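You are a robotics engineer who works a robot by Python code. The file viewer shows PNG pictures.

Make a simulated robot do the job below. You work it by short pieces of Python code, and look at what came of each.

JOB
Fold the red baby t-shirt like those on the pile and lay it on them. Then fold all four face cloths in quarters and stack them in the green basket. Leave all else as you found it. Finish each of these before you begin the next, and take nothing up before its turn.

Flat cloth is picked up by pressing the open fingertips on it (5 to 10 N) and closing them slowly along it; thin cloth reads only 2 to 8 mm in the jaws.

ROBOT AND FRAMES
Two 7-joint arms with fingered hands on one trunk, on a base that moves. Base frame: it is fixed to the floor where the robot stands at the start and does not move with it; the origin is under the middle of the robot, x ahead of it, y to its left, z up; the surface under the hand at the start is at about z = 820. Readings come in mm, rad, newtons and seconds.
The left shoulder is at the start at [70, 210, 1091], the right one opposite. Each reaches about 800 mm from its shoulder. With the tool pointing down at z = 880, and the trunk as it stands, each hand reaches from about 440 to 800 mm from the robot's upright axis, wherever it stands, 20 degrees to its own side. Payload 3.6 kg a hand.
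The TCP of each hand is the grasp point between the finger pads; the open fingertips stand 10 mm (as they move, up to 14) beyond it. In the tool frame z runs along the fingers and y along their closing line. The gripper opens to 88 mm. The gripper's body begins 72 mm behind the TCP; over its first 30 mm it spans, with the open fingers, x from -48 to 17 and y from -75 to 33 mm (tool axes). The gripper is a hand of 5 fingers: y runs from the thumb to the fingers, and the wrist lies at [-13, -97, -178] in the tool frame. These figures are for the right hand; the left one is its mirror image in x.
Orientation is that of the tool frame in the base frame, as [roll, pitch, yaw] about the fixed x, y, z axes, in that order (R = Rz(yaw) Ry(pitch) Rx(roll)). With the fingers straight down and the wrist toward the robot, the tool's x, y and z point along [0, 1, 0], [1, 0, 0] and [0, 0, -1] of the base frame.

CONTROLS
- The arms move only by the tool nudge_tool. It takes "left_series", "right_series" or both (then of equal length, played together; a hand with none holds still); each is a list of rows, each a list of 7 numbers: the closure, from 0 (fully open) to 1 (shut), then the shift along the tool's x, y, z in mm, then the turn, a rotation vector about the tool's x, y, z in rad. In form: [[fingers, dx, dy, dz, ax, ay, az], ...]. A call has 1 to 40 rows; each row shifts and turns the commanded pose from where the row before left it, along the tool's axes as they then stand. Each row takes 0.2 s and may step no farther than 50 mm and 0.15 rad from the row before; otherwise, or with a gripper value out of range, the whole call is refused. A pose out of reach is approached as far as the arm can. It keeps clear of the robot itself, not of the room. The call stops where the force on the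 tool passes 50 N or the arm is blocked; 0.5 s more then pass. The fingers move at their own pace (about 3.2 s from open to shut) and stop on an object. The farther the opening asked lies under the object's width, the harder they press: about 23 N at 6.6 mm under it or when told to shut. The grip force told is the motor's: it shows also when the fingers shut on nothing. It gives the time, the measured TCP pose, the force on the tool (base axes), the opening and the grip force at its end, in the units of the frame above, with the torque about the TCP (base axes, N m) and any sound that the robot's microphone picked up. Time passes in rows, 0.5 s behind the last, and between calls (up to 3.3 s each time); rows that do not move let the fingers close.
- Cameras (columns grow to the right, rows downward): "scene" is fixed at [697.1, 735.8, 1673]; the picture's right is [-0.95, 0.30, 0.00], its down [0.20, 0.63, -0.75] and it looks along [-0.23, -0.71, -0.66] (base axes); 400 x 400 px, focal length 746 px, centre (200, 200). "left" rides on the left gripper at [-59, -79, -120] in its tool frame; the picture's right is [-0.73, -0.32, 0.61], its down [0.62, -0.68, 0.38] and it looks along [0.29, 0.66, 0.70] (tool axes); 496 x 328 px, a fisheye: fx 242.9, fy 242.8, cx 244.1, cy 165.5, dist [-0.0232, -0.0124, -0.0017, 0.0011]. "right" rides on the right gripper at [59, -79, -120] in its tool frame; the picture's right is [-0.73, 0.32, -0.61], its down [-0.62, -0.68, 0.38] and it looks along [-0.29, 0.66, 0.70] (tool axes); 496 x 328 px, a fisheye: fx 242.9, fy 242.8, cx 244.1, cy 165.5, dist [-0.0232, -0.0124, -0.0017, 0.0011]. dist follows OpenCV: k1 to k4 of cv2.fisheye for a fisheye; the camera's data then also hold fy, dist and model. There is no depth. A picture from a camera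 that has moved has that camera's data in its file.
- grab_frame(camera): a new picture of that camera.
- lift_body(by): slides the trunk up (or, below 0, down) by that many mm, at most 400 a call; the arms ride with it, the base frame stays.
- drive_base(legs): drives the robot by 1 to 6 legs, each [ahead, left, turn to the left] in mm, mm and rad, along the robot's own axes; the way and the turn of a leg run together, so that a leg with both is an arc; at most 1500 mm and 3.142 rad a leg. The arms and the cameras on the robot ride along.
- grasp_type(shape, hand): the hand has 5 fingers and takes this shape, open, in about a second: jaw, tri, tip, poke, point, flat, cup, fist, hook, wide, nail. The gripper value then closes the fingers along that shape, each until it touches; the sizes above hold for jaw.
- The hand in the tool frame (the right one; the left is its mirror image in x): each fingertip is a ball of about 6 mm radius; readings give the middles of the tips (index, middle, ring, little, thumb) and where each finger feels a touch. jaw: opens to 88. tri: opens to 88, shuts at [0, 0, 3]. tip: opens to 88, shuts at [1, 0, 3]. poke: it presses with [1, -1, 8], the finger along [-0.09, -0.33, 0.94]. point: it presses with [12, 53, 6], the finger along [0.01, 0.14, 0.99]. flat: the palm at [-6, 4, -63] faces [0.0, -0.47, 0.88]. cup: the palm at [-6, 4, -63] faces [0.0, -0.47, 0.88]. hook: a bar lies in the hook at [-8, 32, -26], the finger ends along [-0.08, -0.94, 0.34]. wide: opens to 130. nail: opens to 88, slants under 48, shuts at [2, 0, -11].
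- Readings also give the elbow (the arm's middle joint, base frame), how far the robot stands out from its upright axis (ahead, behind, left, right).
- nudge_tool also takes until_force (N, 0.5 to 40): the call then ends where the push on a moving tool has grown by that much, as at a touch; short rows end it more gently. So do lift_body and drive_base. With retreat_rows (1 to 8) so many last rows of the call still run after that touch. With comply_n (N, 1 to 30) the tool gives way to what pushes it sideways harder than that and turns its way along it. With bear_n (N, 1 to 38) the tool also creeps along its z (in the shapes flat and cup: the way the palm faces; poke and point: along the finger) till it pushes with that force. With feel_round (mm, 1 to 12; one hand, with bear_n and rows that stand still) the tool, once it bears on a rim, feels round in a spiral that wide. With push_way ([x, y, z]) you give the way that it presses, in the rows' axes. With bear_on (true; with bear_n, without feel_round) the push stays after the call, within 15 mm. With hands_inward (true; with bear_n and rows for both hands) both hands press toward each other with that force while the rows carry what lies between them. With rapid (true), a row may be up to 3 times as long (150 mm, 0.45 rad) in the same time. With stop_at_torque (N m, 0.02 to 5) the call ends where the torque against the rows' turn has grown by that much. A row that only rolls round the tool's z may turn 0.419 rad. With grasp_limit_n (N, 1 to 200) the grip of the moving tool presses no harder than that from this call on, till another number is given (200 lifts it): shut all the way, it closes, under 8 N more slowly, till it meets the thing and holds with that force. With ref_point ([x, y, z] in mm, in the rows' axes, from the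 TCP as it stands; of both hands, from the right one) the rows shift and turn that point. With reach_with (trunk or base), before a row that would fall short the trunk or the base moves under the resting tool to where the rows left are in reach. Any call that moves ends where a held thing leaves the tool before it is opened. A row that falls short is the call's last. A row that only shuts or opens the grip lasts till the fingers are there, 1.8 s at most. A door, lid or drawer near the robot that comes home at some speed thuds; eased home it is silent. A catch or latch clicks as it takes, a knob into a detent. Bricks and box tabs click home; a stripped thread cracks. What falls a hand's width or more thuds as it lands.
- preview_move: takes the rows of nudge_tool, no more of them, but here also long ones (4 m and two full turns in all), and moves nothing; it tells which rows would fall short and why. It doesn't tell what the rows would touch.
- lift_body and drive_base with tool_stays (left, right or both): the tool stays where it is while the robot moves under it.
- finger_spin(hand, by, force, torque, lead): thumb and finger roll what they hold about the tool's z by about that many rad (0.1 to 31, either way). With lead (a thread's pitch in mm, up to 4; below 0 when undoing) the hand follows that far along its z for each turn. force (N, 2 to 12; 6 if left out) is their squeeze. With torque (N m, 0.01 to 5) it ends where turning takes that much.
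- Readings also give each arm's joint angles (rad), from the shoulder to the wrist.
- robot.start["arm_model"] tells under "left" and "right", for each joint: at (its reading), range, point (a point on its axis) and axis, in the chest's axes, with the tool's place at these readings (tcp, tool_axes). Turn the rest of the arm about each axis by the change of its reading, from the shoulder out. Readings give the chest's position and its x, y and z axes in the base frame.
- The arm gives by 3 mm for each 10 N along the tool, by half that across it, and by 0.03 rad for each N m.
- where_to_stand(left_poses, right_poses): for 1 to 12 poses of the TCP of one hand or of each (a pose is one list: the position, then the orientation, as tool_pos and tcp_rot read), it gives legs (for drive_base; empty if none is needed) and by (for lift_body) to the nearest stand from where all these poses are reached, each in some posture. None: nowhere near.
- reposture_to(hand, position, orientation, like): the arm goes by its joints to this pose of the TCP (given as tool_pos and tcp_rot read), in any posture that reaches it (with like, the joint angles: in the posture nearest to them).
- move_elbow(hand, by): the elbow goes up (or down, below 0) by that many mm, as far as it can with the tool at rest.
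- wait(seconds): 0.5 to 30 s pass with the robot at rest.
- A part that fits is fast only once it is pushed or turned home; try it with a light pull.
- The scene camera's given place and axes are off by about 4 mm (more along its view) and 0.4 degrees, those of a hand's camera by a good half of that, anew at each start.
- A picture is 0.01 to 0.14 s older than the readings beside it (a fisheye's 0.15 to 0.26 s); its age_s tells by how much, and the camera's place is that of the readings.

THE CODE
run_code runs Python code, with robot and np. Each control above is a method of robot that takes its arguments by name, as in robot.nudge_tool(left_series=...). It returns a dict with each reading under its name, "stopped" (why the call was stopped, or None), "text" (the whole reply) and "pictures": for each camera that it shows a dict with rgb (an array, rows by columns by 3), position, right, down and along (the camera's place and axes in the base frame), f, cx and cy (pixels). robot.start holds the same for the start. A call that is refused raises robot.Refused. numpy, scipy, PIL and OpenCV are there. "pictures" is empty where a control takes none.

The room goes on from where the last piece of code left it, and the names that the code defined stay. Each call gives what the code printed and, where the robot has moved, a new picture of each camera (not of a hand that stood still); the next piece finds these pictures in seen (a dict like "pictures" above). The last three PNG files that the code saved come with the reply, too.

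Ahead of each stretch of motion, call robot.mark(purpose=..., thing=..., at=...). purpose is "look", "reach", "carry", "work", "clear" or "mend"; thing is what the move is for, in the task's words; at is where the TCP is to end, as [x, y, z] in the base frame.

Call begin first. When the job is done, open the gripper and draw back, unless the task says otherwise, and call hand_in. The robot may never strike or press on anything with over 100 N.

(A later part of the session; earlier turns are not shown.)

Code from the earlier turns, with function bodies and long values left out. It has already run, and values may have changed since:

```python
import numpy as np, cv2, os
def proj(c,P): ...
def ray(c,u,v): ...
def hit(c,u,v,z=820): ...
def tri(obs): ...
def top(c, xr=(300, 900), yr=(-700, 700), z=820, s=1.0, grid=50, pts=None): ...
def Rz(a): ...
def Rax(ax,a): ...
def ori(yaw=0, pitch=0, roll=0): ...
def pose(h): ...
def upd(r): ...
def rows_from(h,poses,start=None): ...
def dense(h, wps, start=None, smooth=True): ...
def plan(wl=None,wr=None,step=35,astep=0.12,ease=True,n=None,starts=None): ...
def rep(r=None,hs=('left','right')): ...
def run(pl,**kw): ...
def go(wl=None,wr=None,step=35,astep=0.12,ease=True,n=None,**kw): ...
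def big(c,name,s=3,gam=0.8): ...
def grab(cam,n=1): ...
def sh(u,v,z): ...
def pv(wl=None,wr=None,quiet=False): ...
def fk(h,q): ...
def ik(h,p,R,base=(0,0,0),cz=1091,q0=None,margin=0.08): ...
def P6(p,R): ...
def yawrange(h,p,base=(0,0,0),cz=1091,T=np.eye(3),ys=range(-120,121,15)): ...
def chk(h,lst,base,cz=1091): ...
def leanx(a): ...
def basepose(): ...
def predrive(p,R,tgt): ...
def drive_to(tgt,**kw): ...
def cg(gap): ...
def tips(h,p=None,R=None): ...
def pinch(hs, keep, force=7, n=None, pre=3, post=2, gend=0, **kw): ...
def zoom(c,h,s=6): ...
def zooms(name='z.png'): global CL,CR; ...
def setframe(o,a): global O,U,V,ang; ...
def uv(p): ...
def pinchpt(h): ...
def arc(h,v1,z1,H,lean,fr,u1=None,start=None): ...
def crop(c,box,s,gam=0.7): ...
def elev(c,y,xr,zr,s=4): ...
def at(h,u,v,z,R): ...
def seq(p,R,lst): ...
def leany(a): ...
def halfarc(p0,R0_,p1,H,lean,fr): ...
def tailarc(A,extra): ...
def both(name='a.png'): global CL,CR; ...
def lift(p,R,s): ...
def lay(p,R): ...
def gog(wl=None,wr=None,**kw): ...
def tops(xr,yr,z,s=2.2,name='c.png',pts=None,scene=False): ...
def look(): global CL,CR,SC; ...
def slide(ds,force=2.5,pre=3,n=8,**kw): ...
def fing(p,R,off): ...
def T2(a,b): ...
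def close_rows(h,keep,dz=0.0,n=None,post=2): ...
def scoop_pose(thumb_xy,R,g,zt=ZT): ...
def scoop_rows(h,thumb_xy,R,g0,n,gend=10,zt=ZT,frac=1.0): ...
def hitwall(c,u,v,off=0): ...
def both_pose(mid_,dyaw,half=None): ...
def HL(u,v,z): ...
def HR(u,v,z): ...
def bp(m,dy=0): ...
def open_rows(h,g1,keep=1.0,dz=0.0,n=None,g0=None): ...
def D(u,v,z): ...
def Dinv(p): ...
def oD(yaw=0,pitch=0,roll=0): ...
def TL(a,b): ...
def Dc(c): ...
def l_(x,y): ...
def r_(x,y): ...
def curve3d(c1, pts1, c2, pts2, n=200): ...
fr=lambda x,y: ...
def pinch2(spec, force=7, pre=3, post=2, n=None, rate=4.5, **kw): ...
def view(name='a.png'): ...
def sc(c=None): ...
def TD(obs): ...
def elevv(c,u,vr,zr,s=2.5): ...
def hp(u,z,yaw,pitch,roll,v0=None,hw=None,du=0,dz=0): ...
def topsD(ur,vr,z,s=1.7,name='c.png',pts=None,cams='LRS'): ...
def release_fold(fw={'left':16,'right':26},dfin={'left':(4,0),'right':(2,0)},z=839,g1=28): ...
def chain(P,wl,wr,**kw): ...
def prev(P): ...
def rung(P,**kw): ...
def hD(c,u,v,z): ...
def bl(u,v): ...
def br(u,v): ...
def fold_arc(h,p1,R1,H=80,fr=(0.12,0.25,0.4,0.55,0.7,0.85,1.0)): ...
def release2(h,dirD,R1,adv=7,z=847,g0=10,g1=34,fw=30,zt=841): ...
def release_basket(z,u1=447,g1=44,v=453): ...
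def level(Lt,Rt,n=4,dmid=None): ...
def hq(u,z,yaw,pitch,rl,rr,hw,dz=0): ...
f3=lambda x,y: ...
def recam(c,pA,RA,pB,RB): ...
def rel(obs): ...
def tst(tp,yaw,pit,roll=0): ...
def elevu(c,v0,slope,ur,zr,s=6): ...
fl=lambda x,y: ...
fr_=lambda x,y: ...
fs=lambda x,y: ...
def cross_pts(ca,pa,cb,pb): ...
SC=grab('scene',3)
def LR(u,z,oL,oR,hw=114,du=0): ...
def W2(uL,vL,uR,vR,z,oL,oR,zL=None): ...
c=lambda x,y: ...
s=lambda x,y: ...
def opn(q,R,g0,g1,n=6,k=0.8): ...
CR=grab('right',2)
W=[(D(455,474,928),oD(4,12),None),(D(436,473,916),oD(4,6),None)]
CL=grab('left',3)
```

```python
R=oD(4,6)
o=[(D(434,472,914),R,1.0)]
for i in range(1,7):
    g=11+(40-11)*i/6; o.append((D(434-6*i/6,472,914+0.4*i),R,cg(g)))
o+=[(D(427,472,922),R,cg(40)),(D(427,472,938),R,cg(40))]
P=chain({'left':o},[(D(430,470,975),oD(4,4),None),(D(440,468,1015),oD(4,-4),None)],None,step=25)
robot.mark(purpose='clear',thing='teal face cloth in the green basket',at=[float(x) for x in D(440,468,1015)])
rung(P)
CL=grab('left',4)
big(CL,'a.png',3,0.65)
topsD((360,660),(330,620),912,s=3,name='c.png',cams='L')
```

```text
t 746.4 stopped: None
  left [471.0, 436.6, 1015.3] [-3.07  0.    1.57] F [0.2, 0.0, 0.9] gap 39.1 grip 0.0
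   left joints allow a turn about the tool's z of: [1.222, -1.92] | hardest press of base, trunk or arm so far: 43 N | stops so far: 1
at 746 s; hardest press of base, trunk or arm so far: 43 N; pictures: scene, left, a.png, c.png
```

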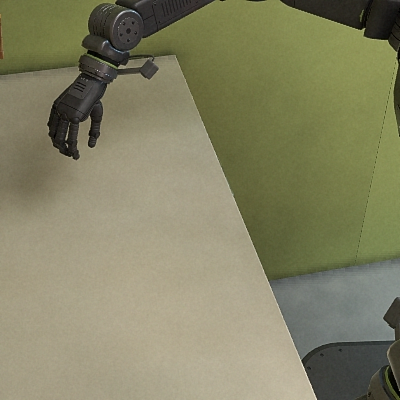

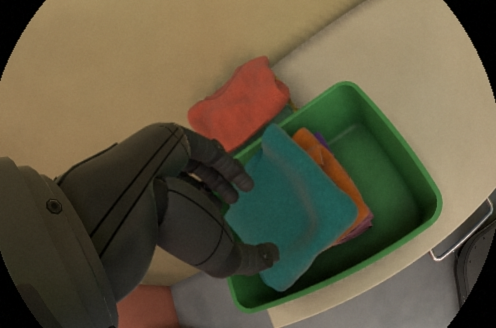

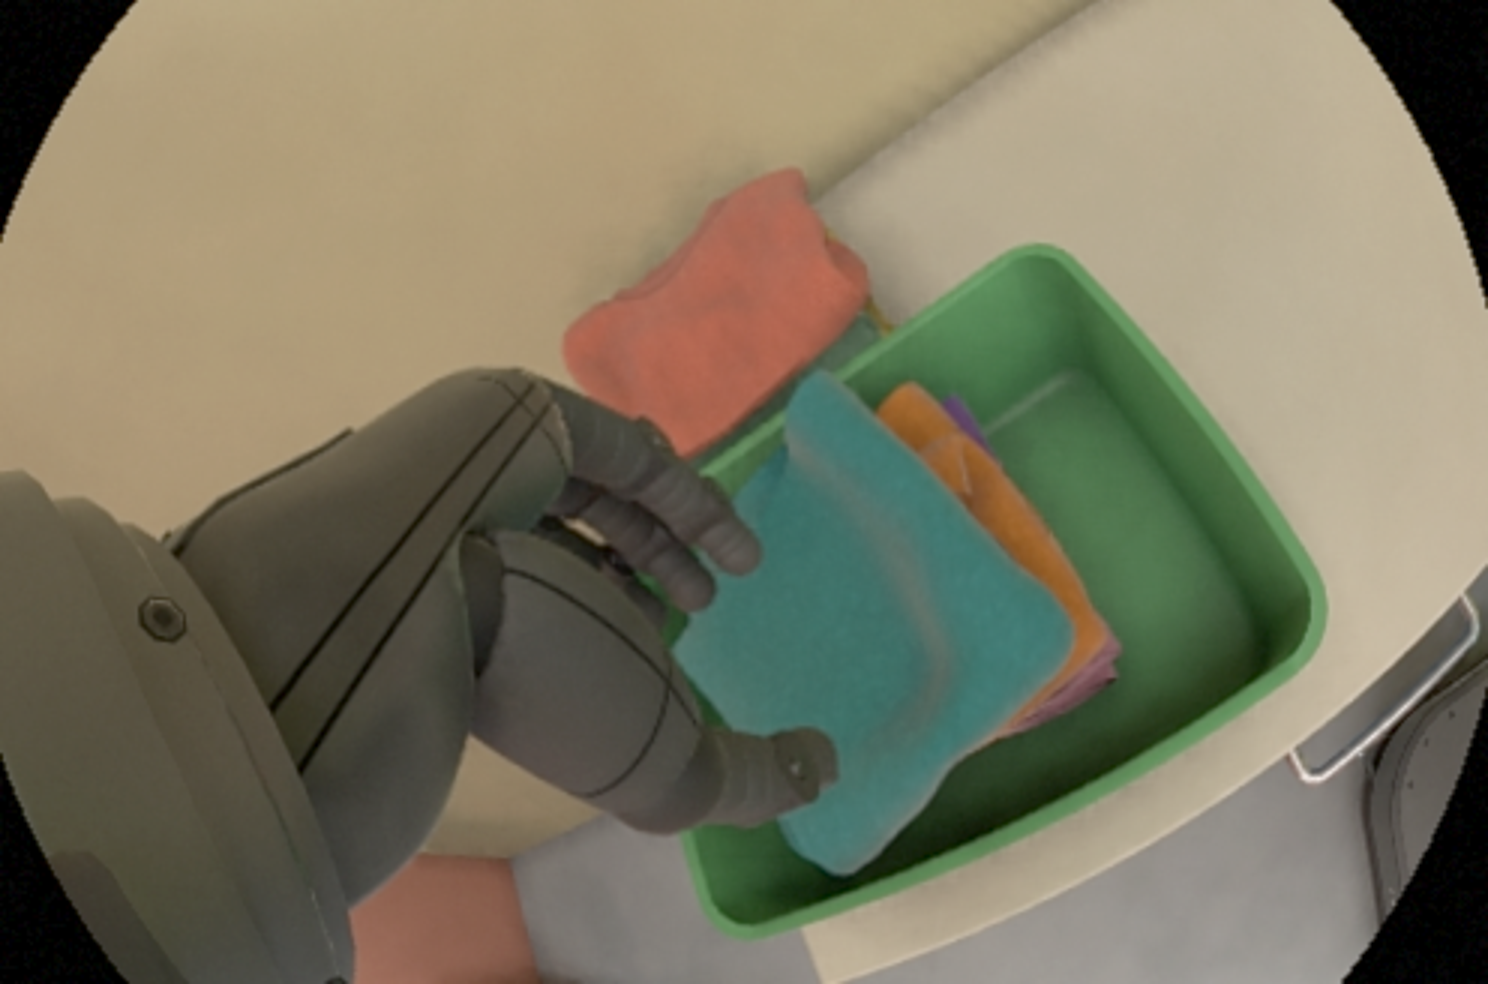

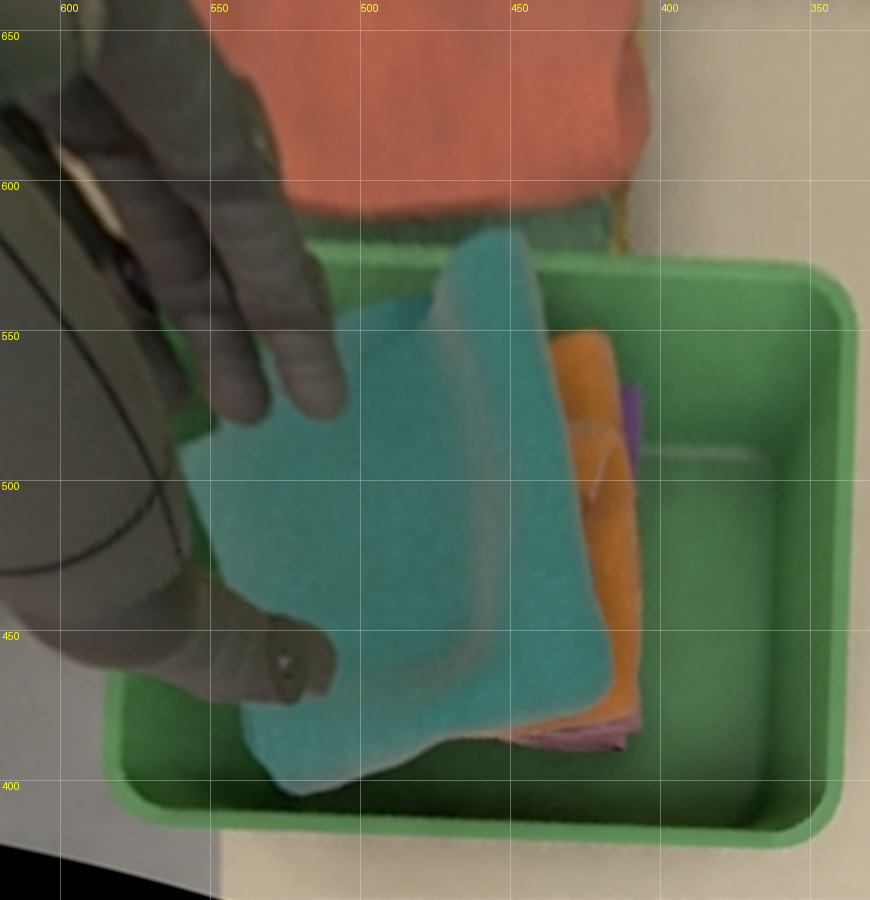

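```python
print('floor corner',hD(CL,515/3,858/3,0))
CLa=CL
W=[(D(455,545,1012),oD(-20,2),None),(D(475,615,992),oD(-45,10),None)]
print(pv(W,None,quiet=True))
print((W[-1][0]+W[-1][1]@np.array([13,-97,-178])).round(0))
```

```text
floor corner [ 789.2 1819.2    0. ]
left hand would fall short: row 2 (row 2: joint 6 at its end (1 is at the shoulder); short by 6.0 mm and 0.035 rad; the last pose is in reach with the trunk moved by 50.0 mm; with reach_with the robot looks for a place from which the rows are in reach)
[ 444.  684. 1150.]
at 746 s; hardest press of base, trunk or arm so far: 43 N; pictures: scene
```

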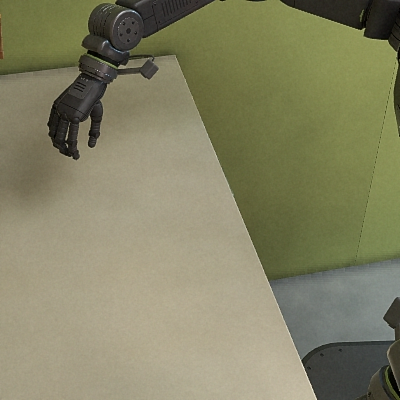

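```python
for R2 in [oD(-40,10,8),oD(-35,10,5),oD(-30,10,0)]:
    W=[(D(452,550,1010),oD(-16,2,3),None),(D(465,625,988),R2,None)]
    t=pv(W,None,quiet=True); print(t[:80])
    if t.startswith('every'): break
robot.mark(purpose='clear',thing='green basket with the stacked face cloths',at=[float(x) for x in W[-1][0]])
gog(W,None,step=30)
CL=grab('left',5)
big(CL,'a.png',3,0.6)
crop(CL,(230,90,440,290),6,0.5).save('b.png')
```

```text
every row is in reach
t 748.7 stopped: None
  left [507.7, 591.1, 988.0] [ 2.96 -0.14  0.82] F [-0.6, -0.2, 0.8] gap 39.1 grip 0.0
   left joints allow a turn about the tool's z of: [0.0, -3.316] | hardest press of base, trunk or arm so far: 43 N | stops so far: 1
at 749 s; hardest press of base, trunk or arm so far: 43 N; pictures: scene, left, a.png, b.png
```

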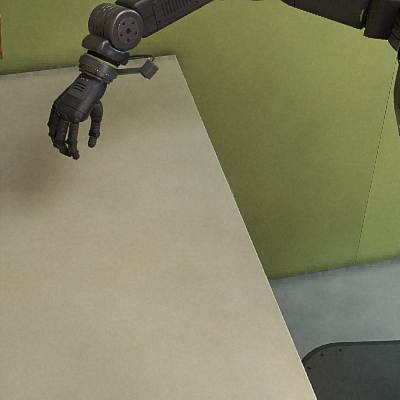

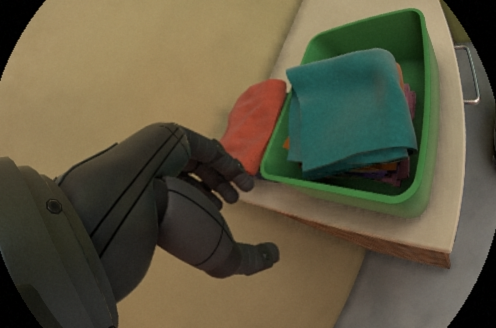

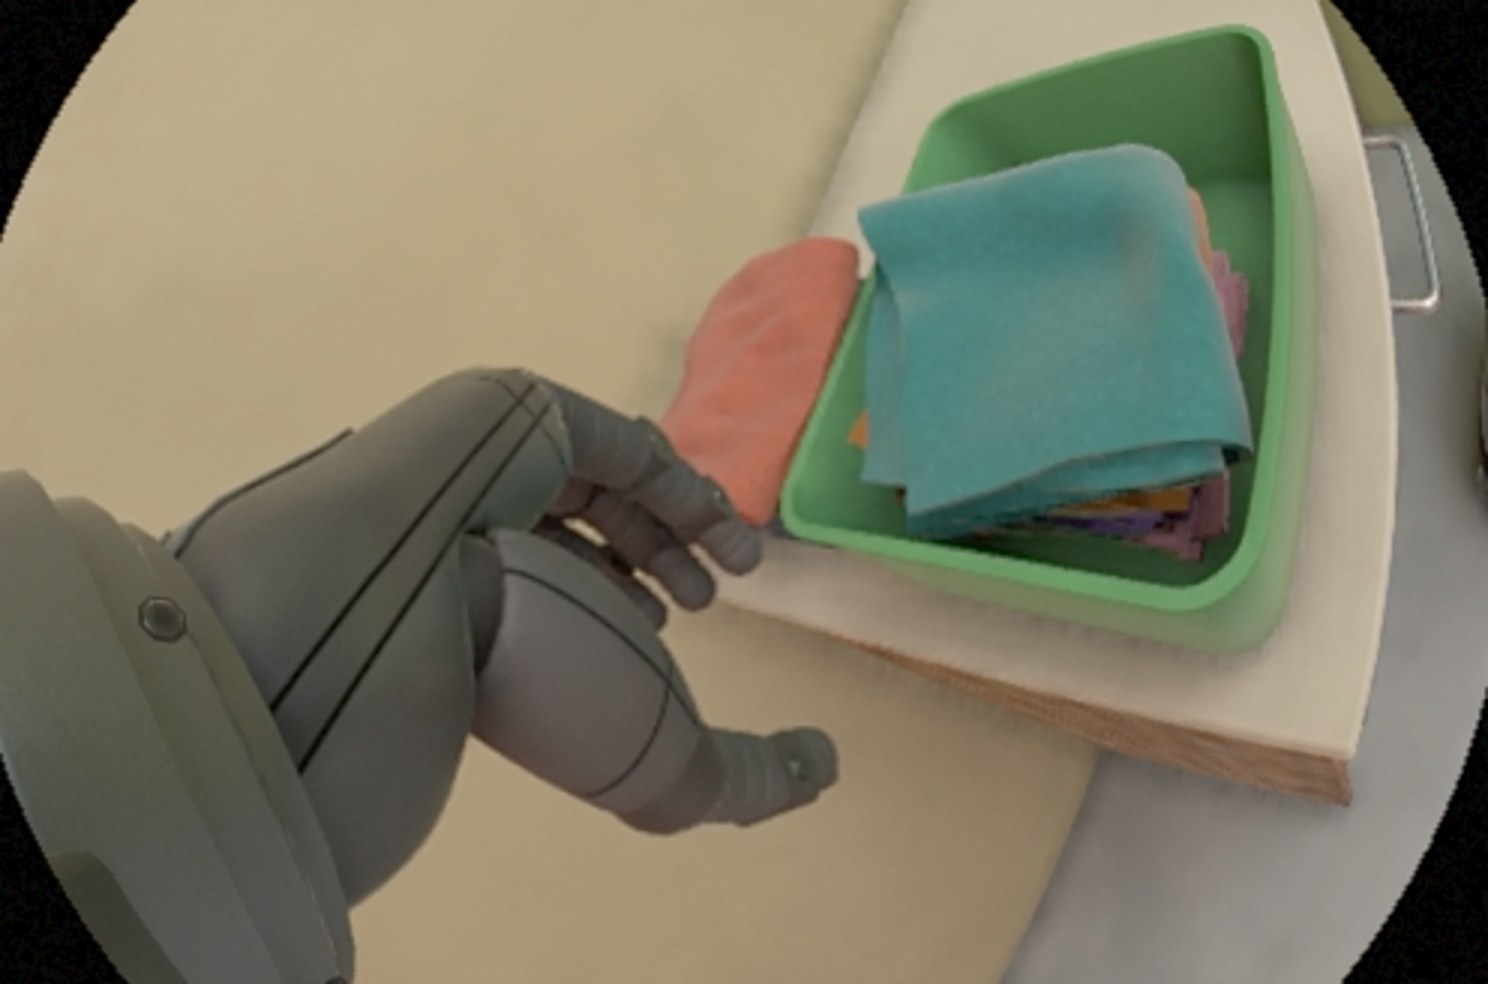

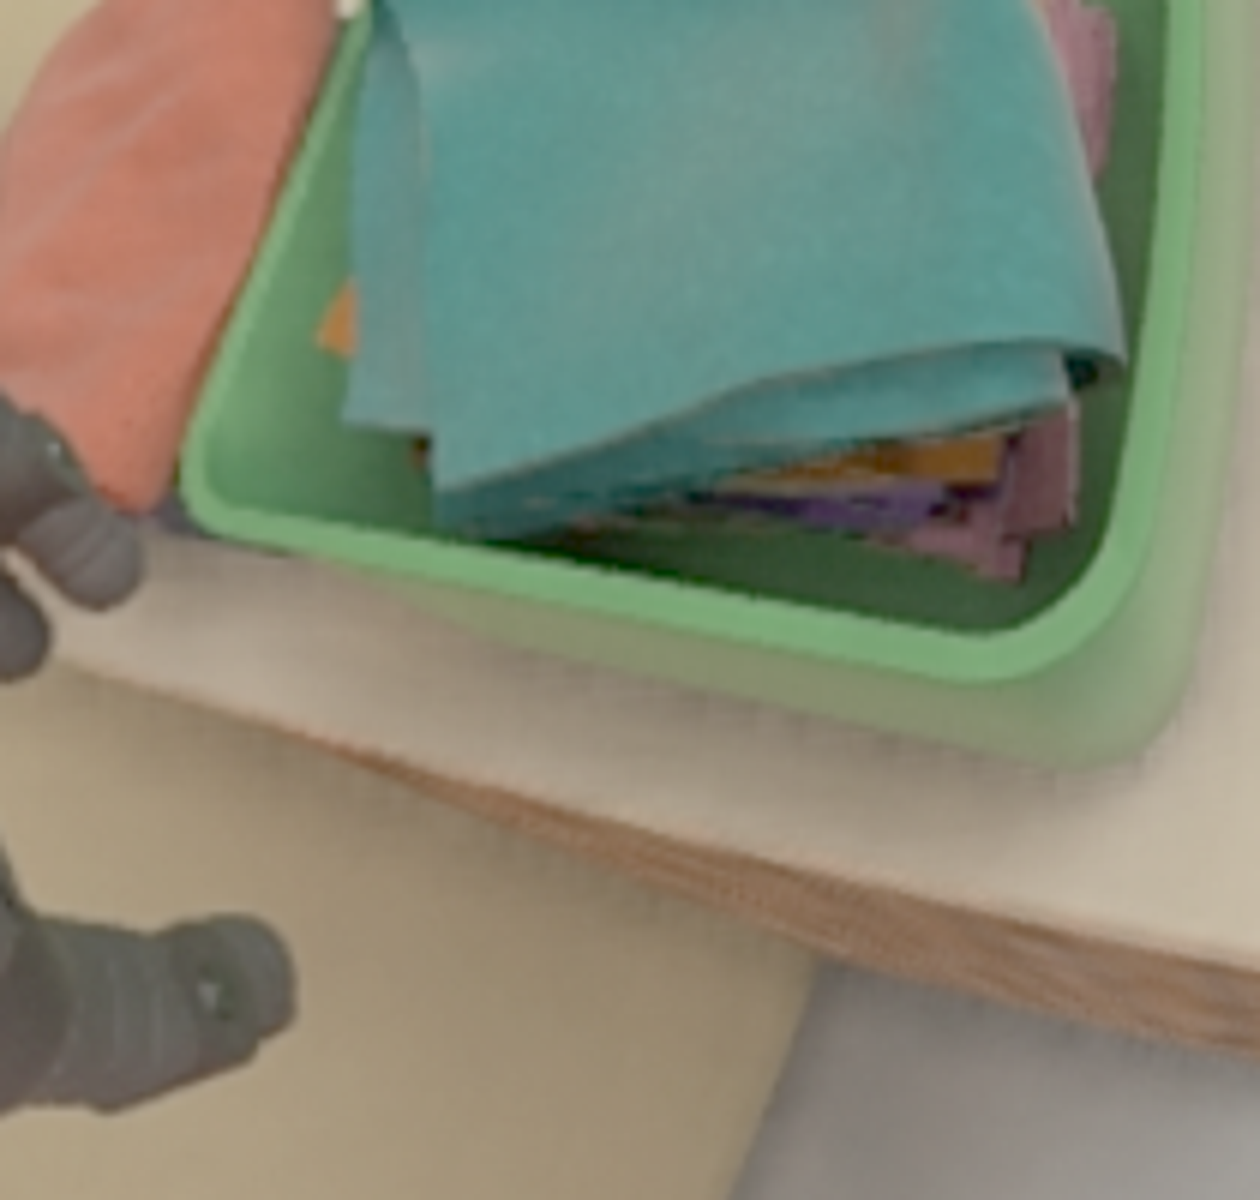

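```python
print('far left',TD([(CLa,672/3,650/3),(CL,910/3,515/3)]))
print('near left',TD([(CLa,845/3,872/3),(CL,1250/3,448/3)]))
print('near right',TD([(CLa,1072/3,640/3),(CL,1165/3,160/3)]))
print('far right',TD([(CLa,818/3,372/3),(CL,860/3,212/3)]))
wl=[(D(425,600,1065),oD(-10,10,3),0.0)]; wr=[(D(530,-225,985),oD(25,10),0.0)]
print(pv(wl,wr,quiet=True))
robot.mark(purpose='clear',thing='both hands, job done',at=[float(x) for x in wl[0][0]])
gog(wl,wr,n=8)
look()
big(CL,'a.png',3,0.65); big(SC,'b.png',2); big(CR,'c.png',2)
```

```text
far left (array([514.1, 565. , 904.4]), [0.2, 0.2])
near left (array([398.6, 532.2, 892. ]), [0.9, 0.9])
near right (array([431.3, 419.1, 905. ]), [1.5, 1.5])
far right (array([557.1, 442.9, 939.9]), [0.8, 0.8])
every row is in reach
t 751.5 stopped: None
  left [466.3, 569.2, 1065.1] [ 2.97 -0.06  1.34] F [-0.7, 0.6, 0.9] gap 83.0 grip 0.0
  right [512.7, -261.7, 984.2] [ 2.96 -0.    1.94] F [0.3, -0.3, -0.8] gap 80.1 grip 0.0
   left joints allow a turn about the tool's z of: [0.524, -2.618] | right joints allow a turn about the tool's z of: [2.269, -1.396] | hardest press of base, trunk or arm so far: 43 N | stops so far: 1
at 753 s; hardest press of base, trunk or arm so far: 43 N; pictures: scene, right, left, a.png, b.png, c.png
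```

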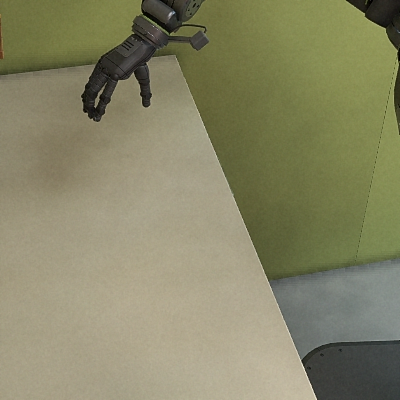

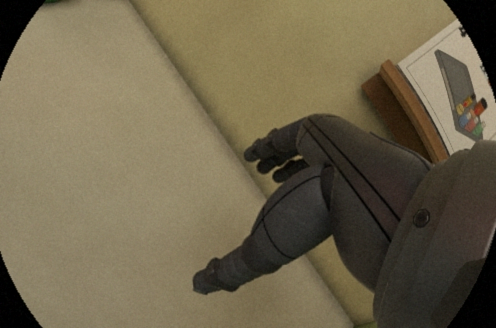

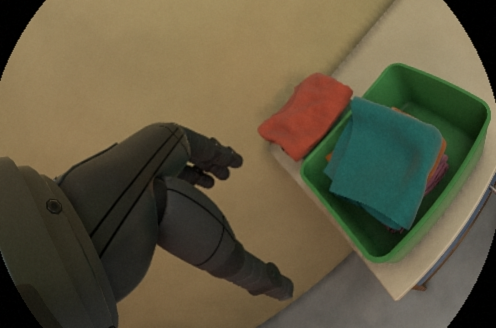

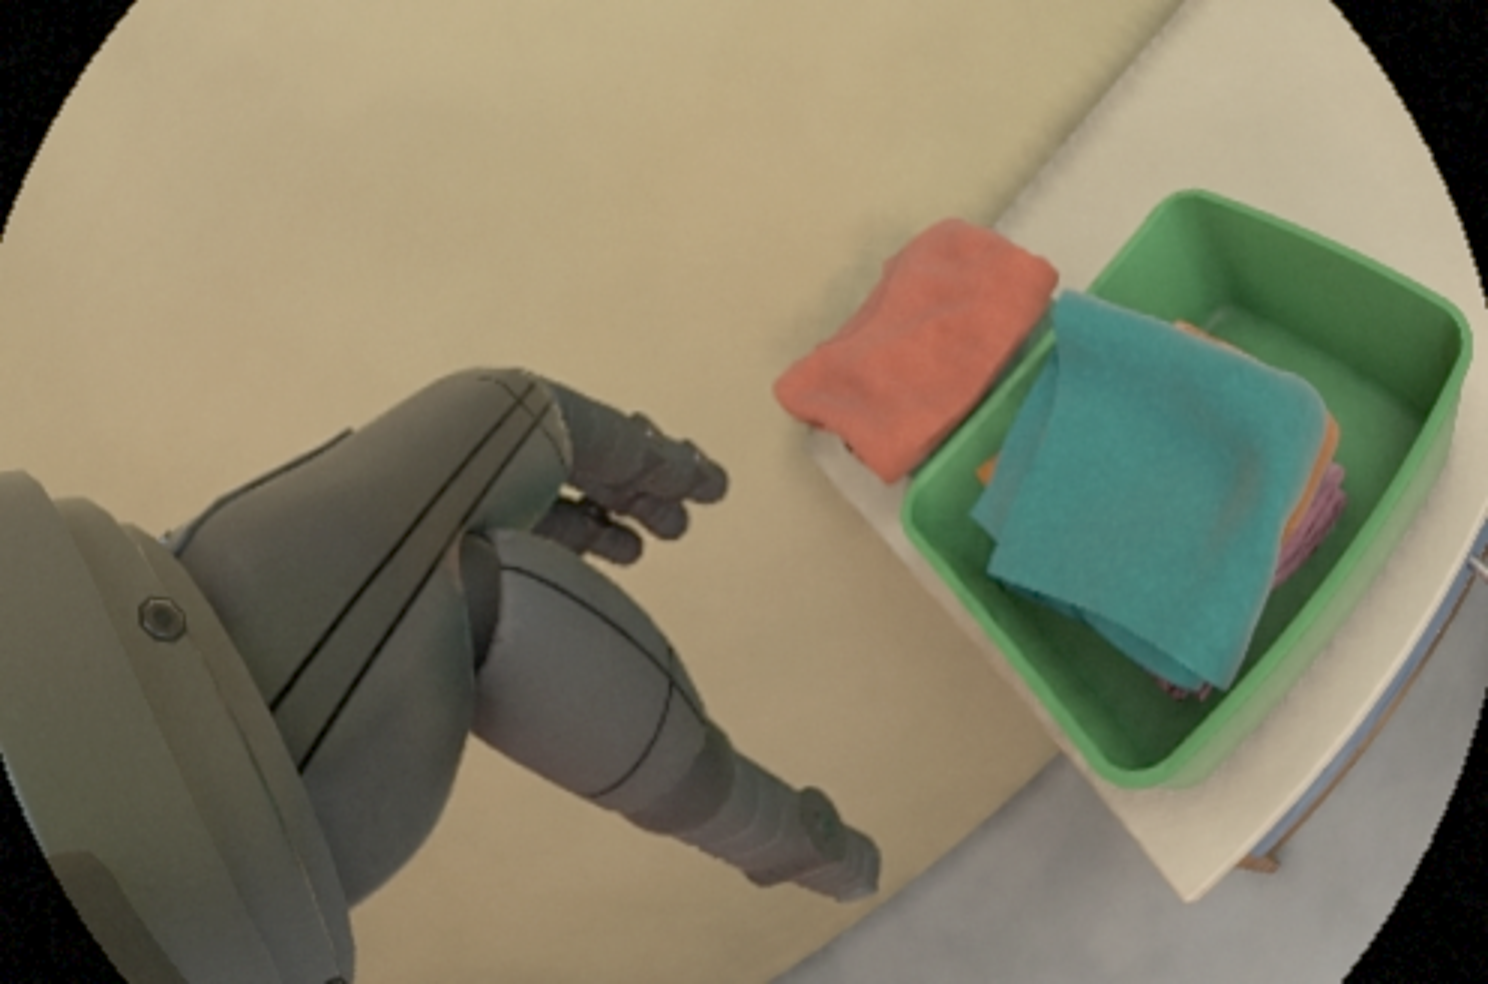

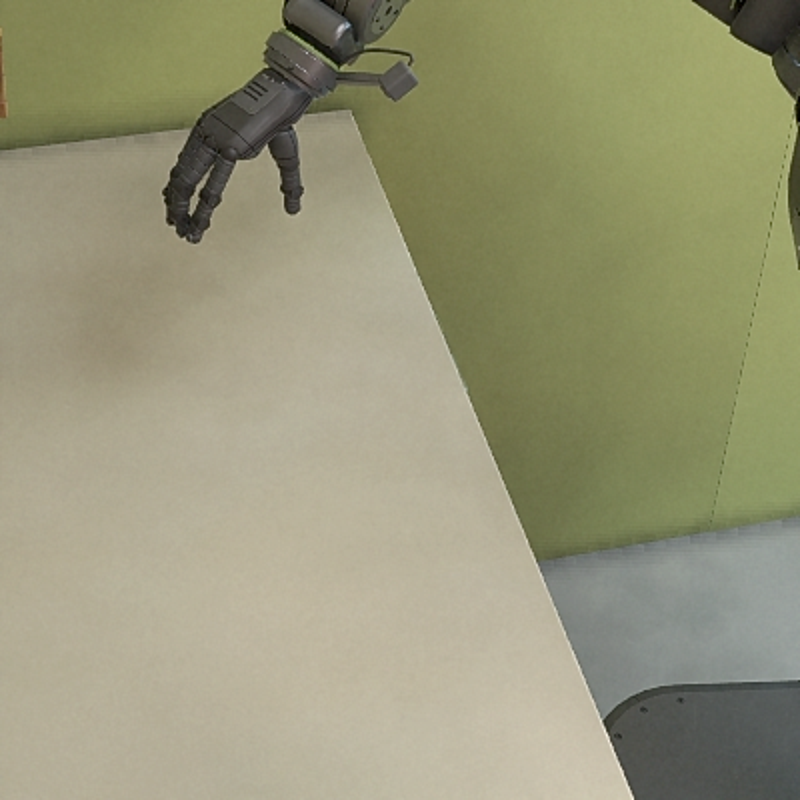

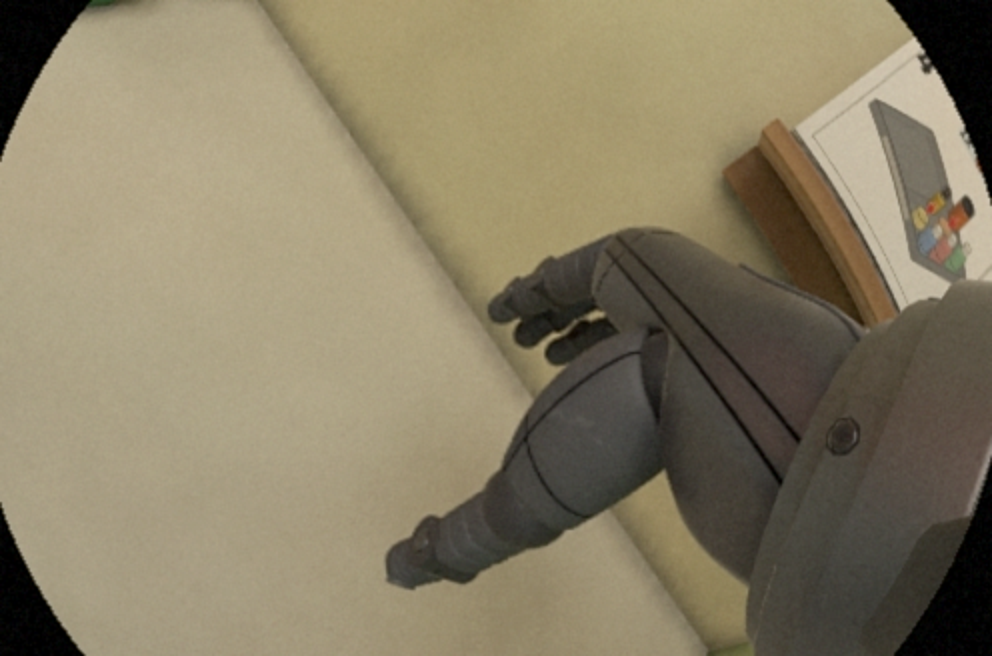

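Request:
hand_in()

```text
Handed in.
```

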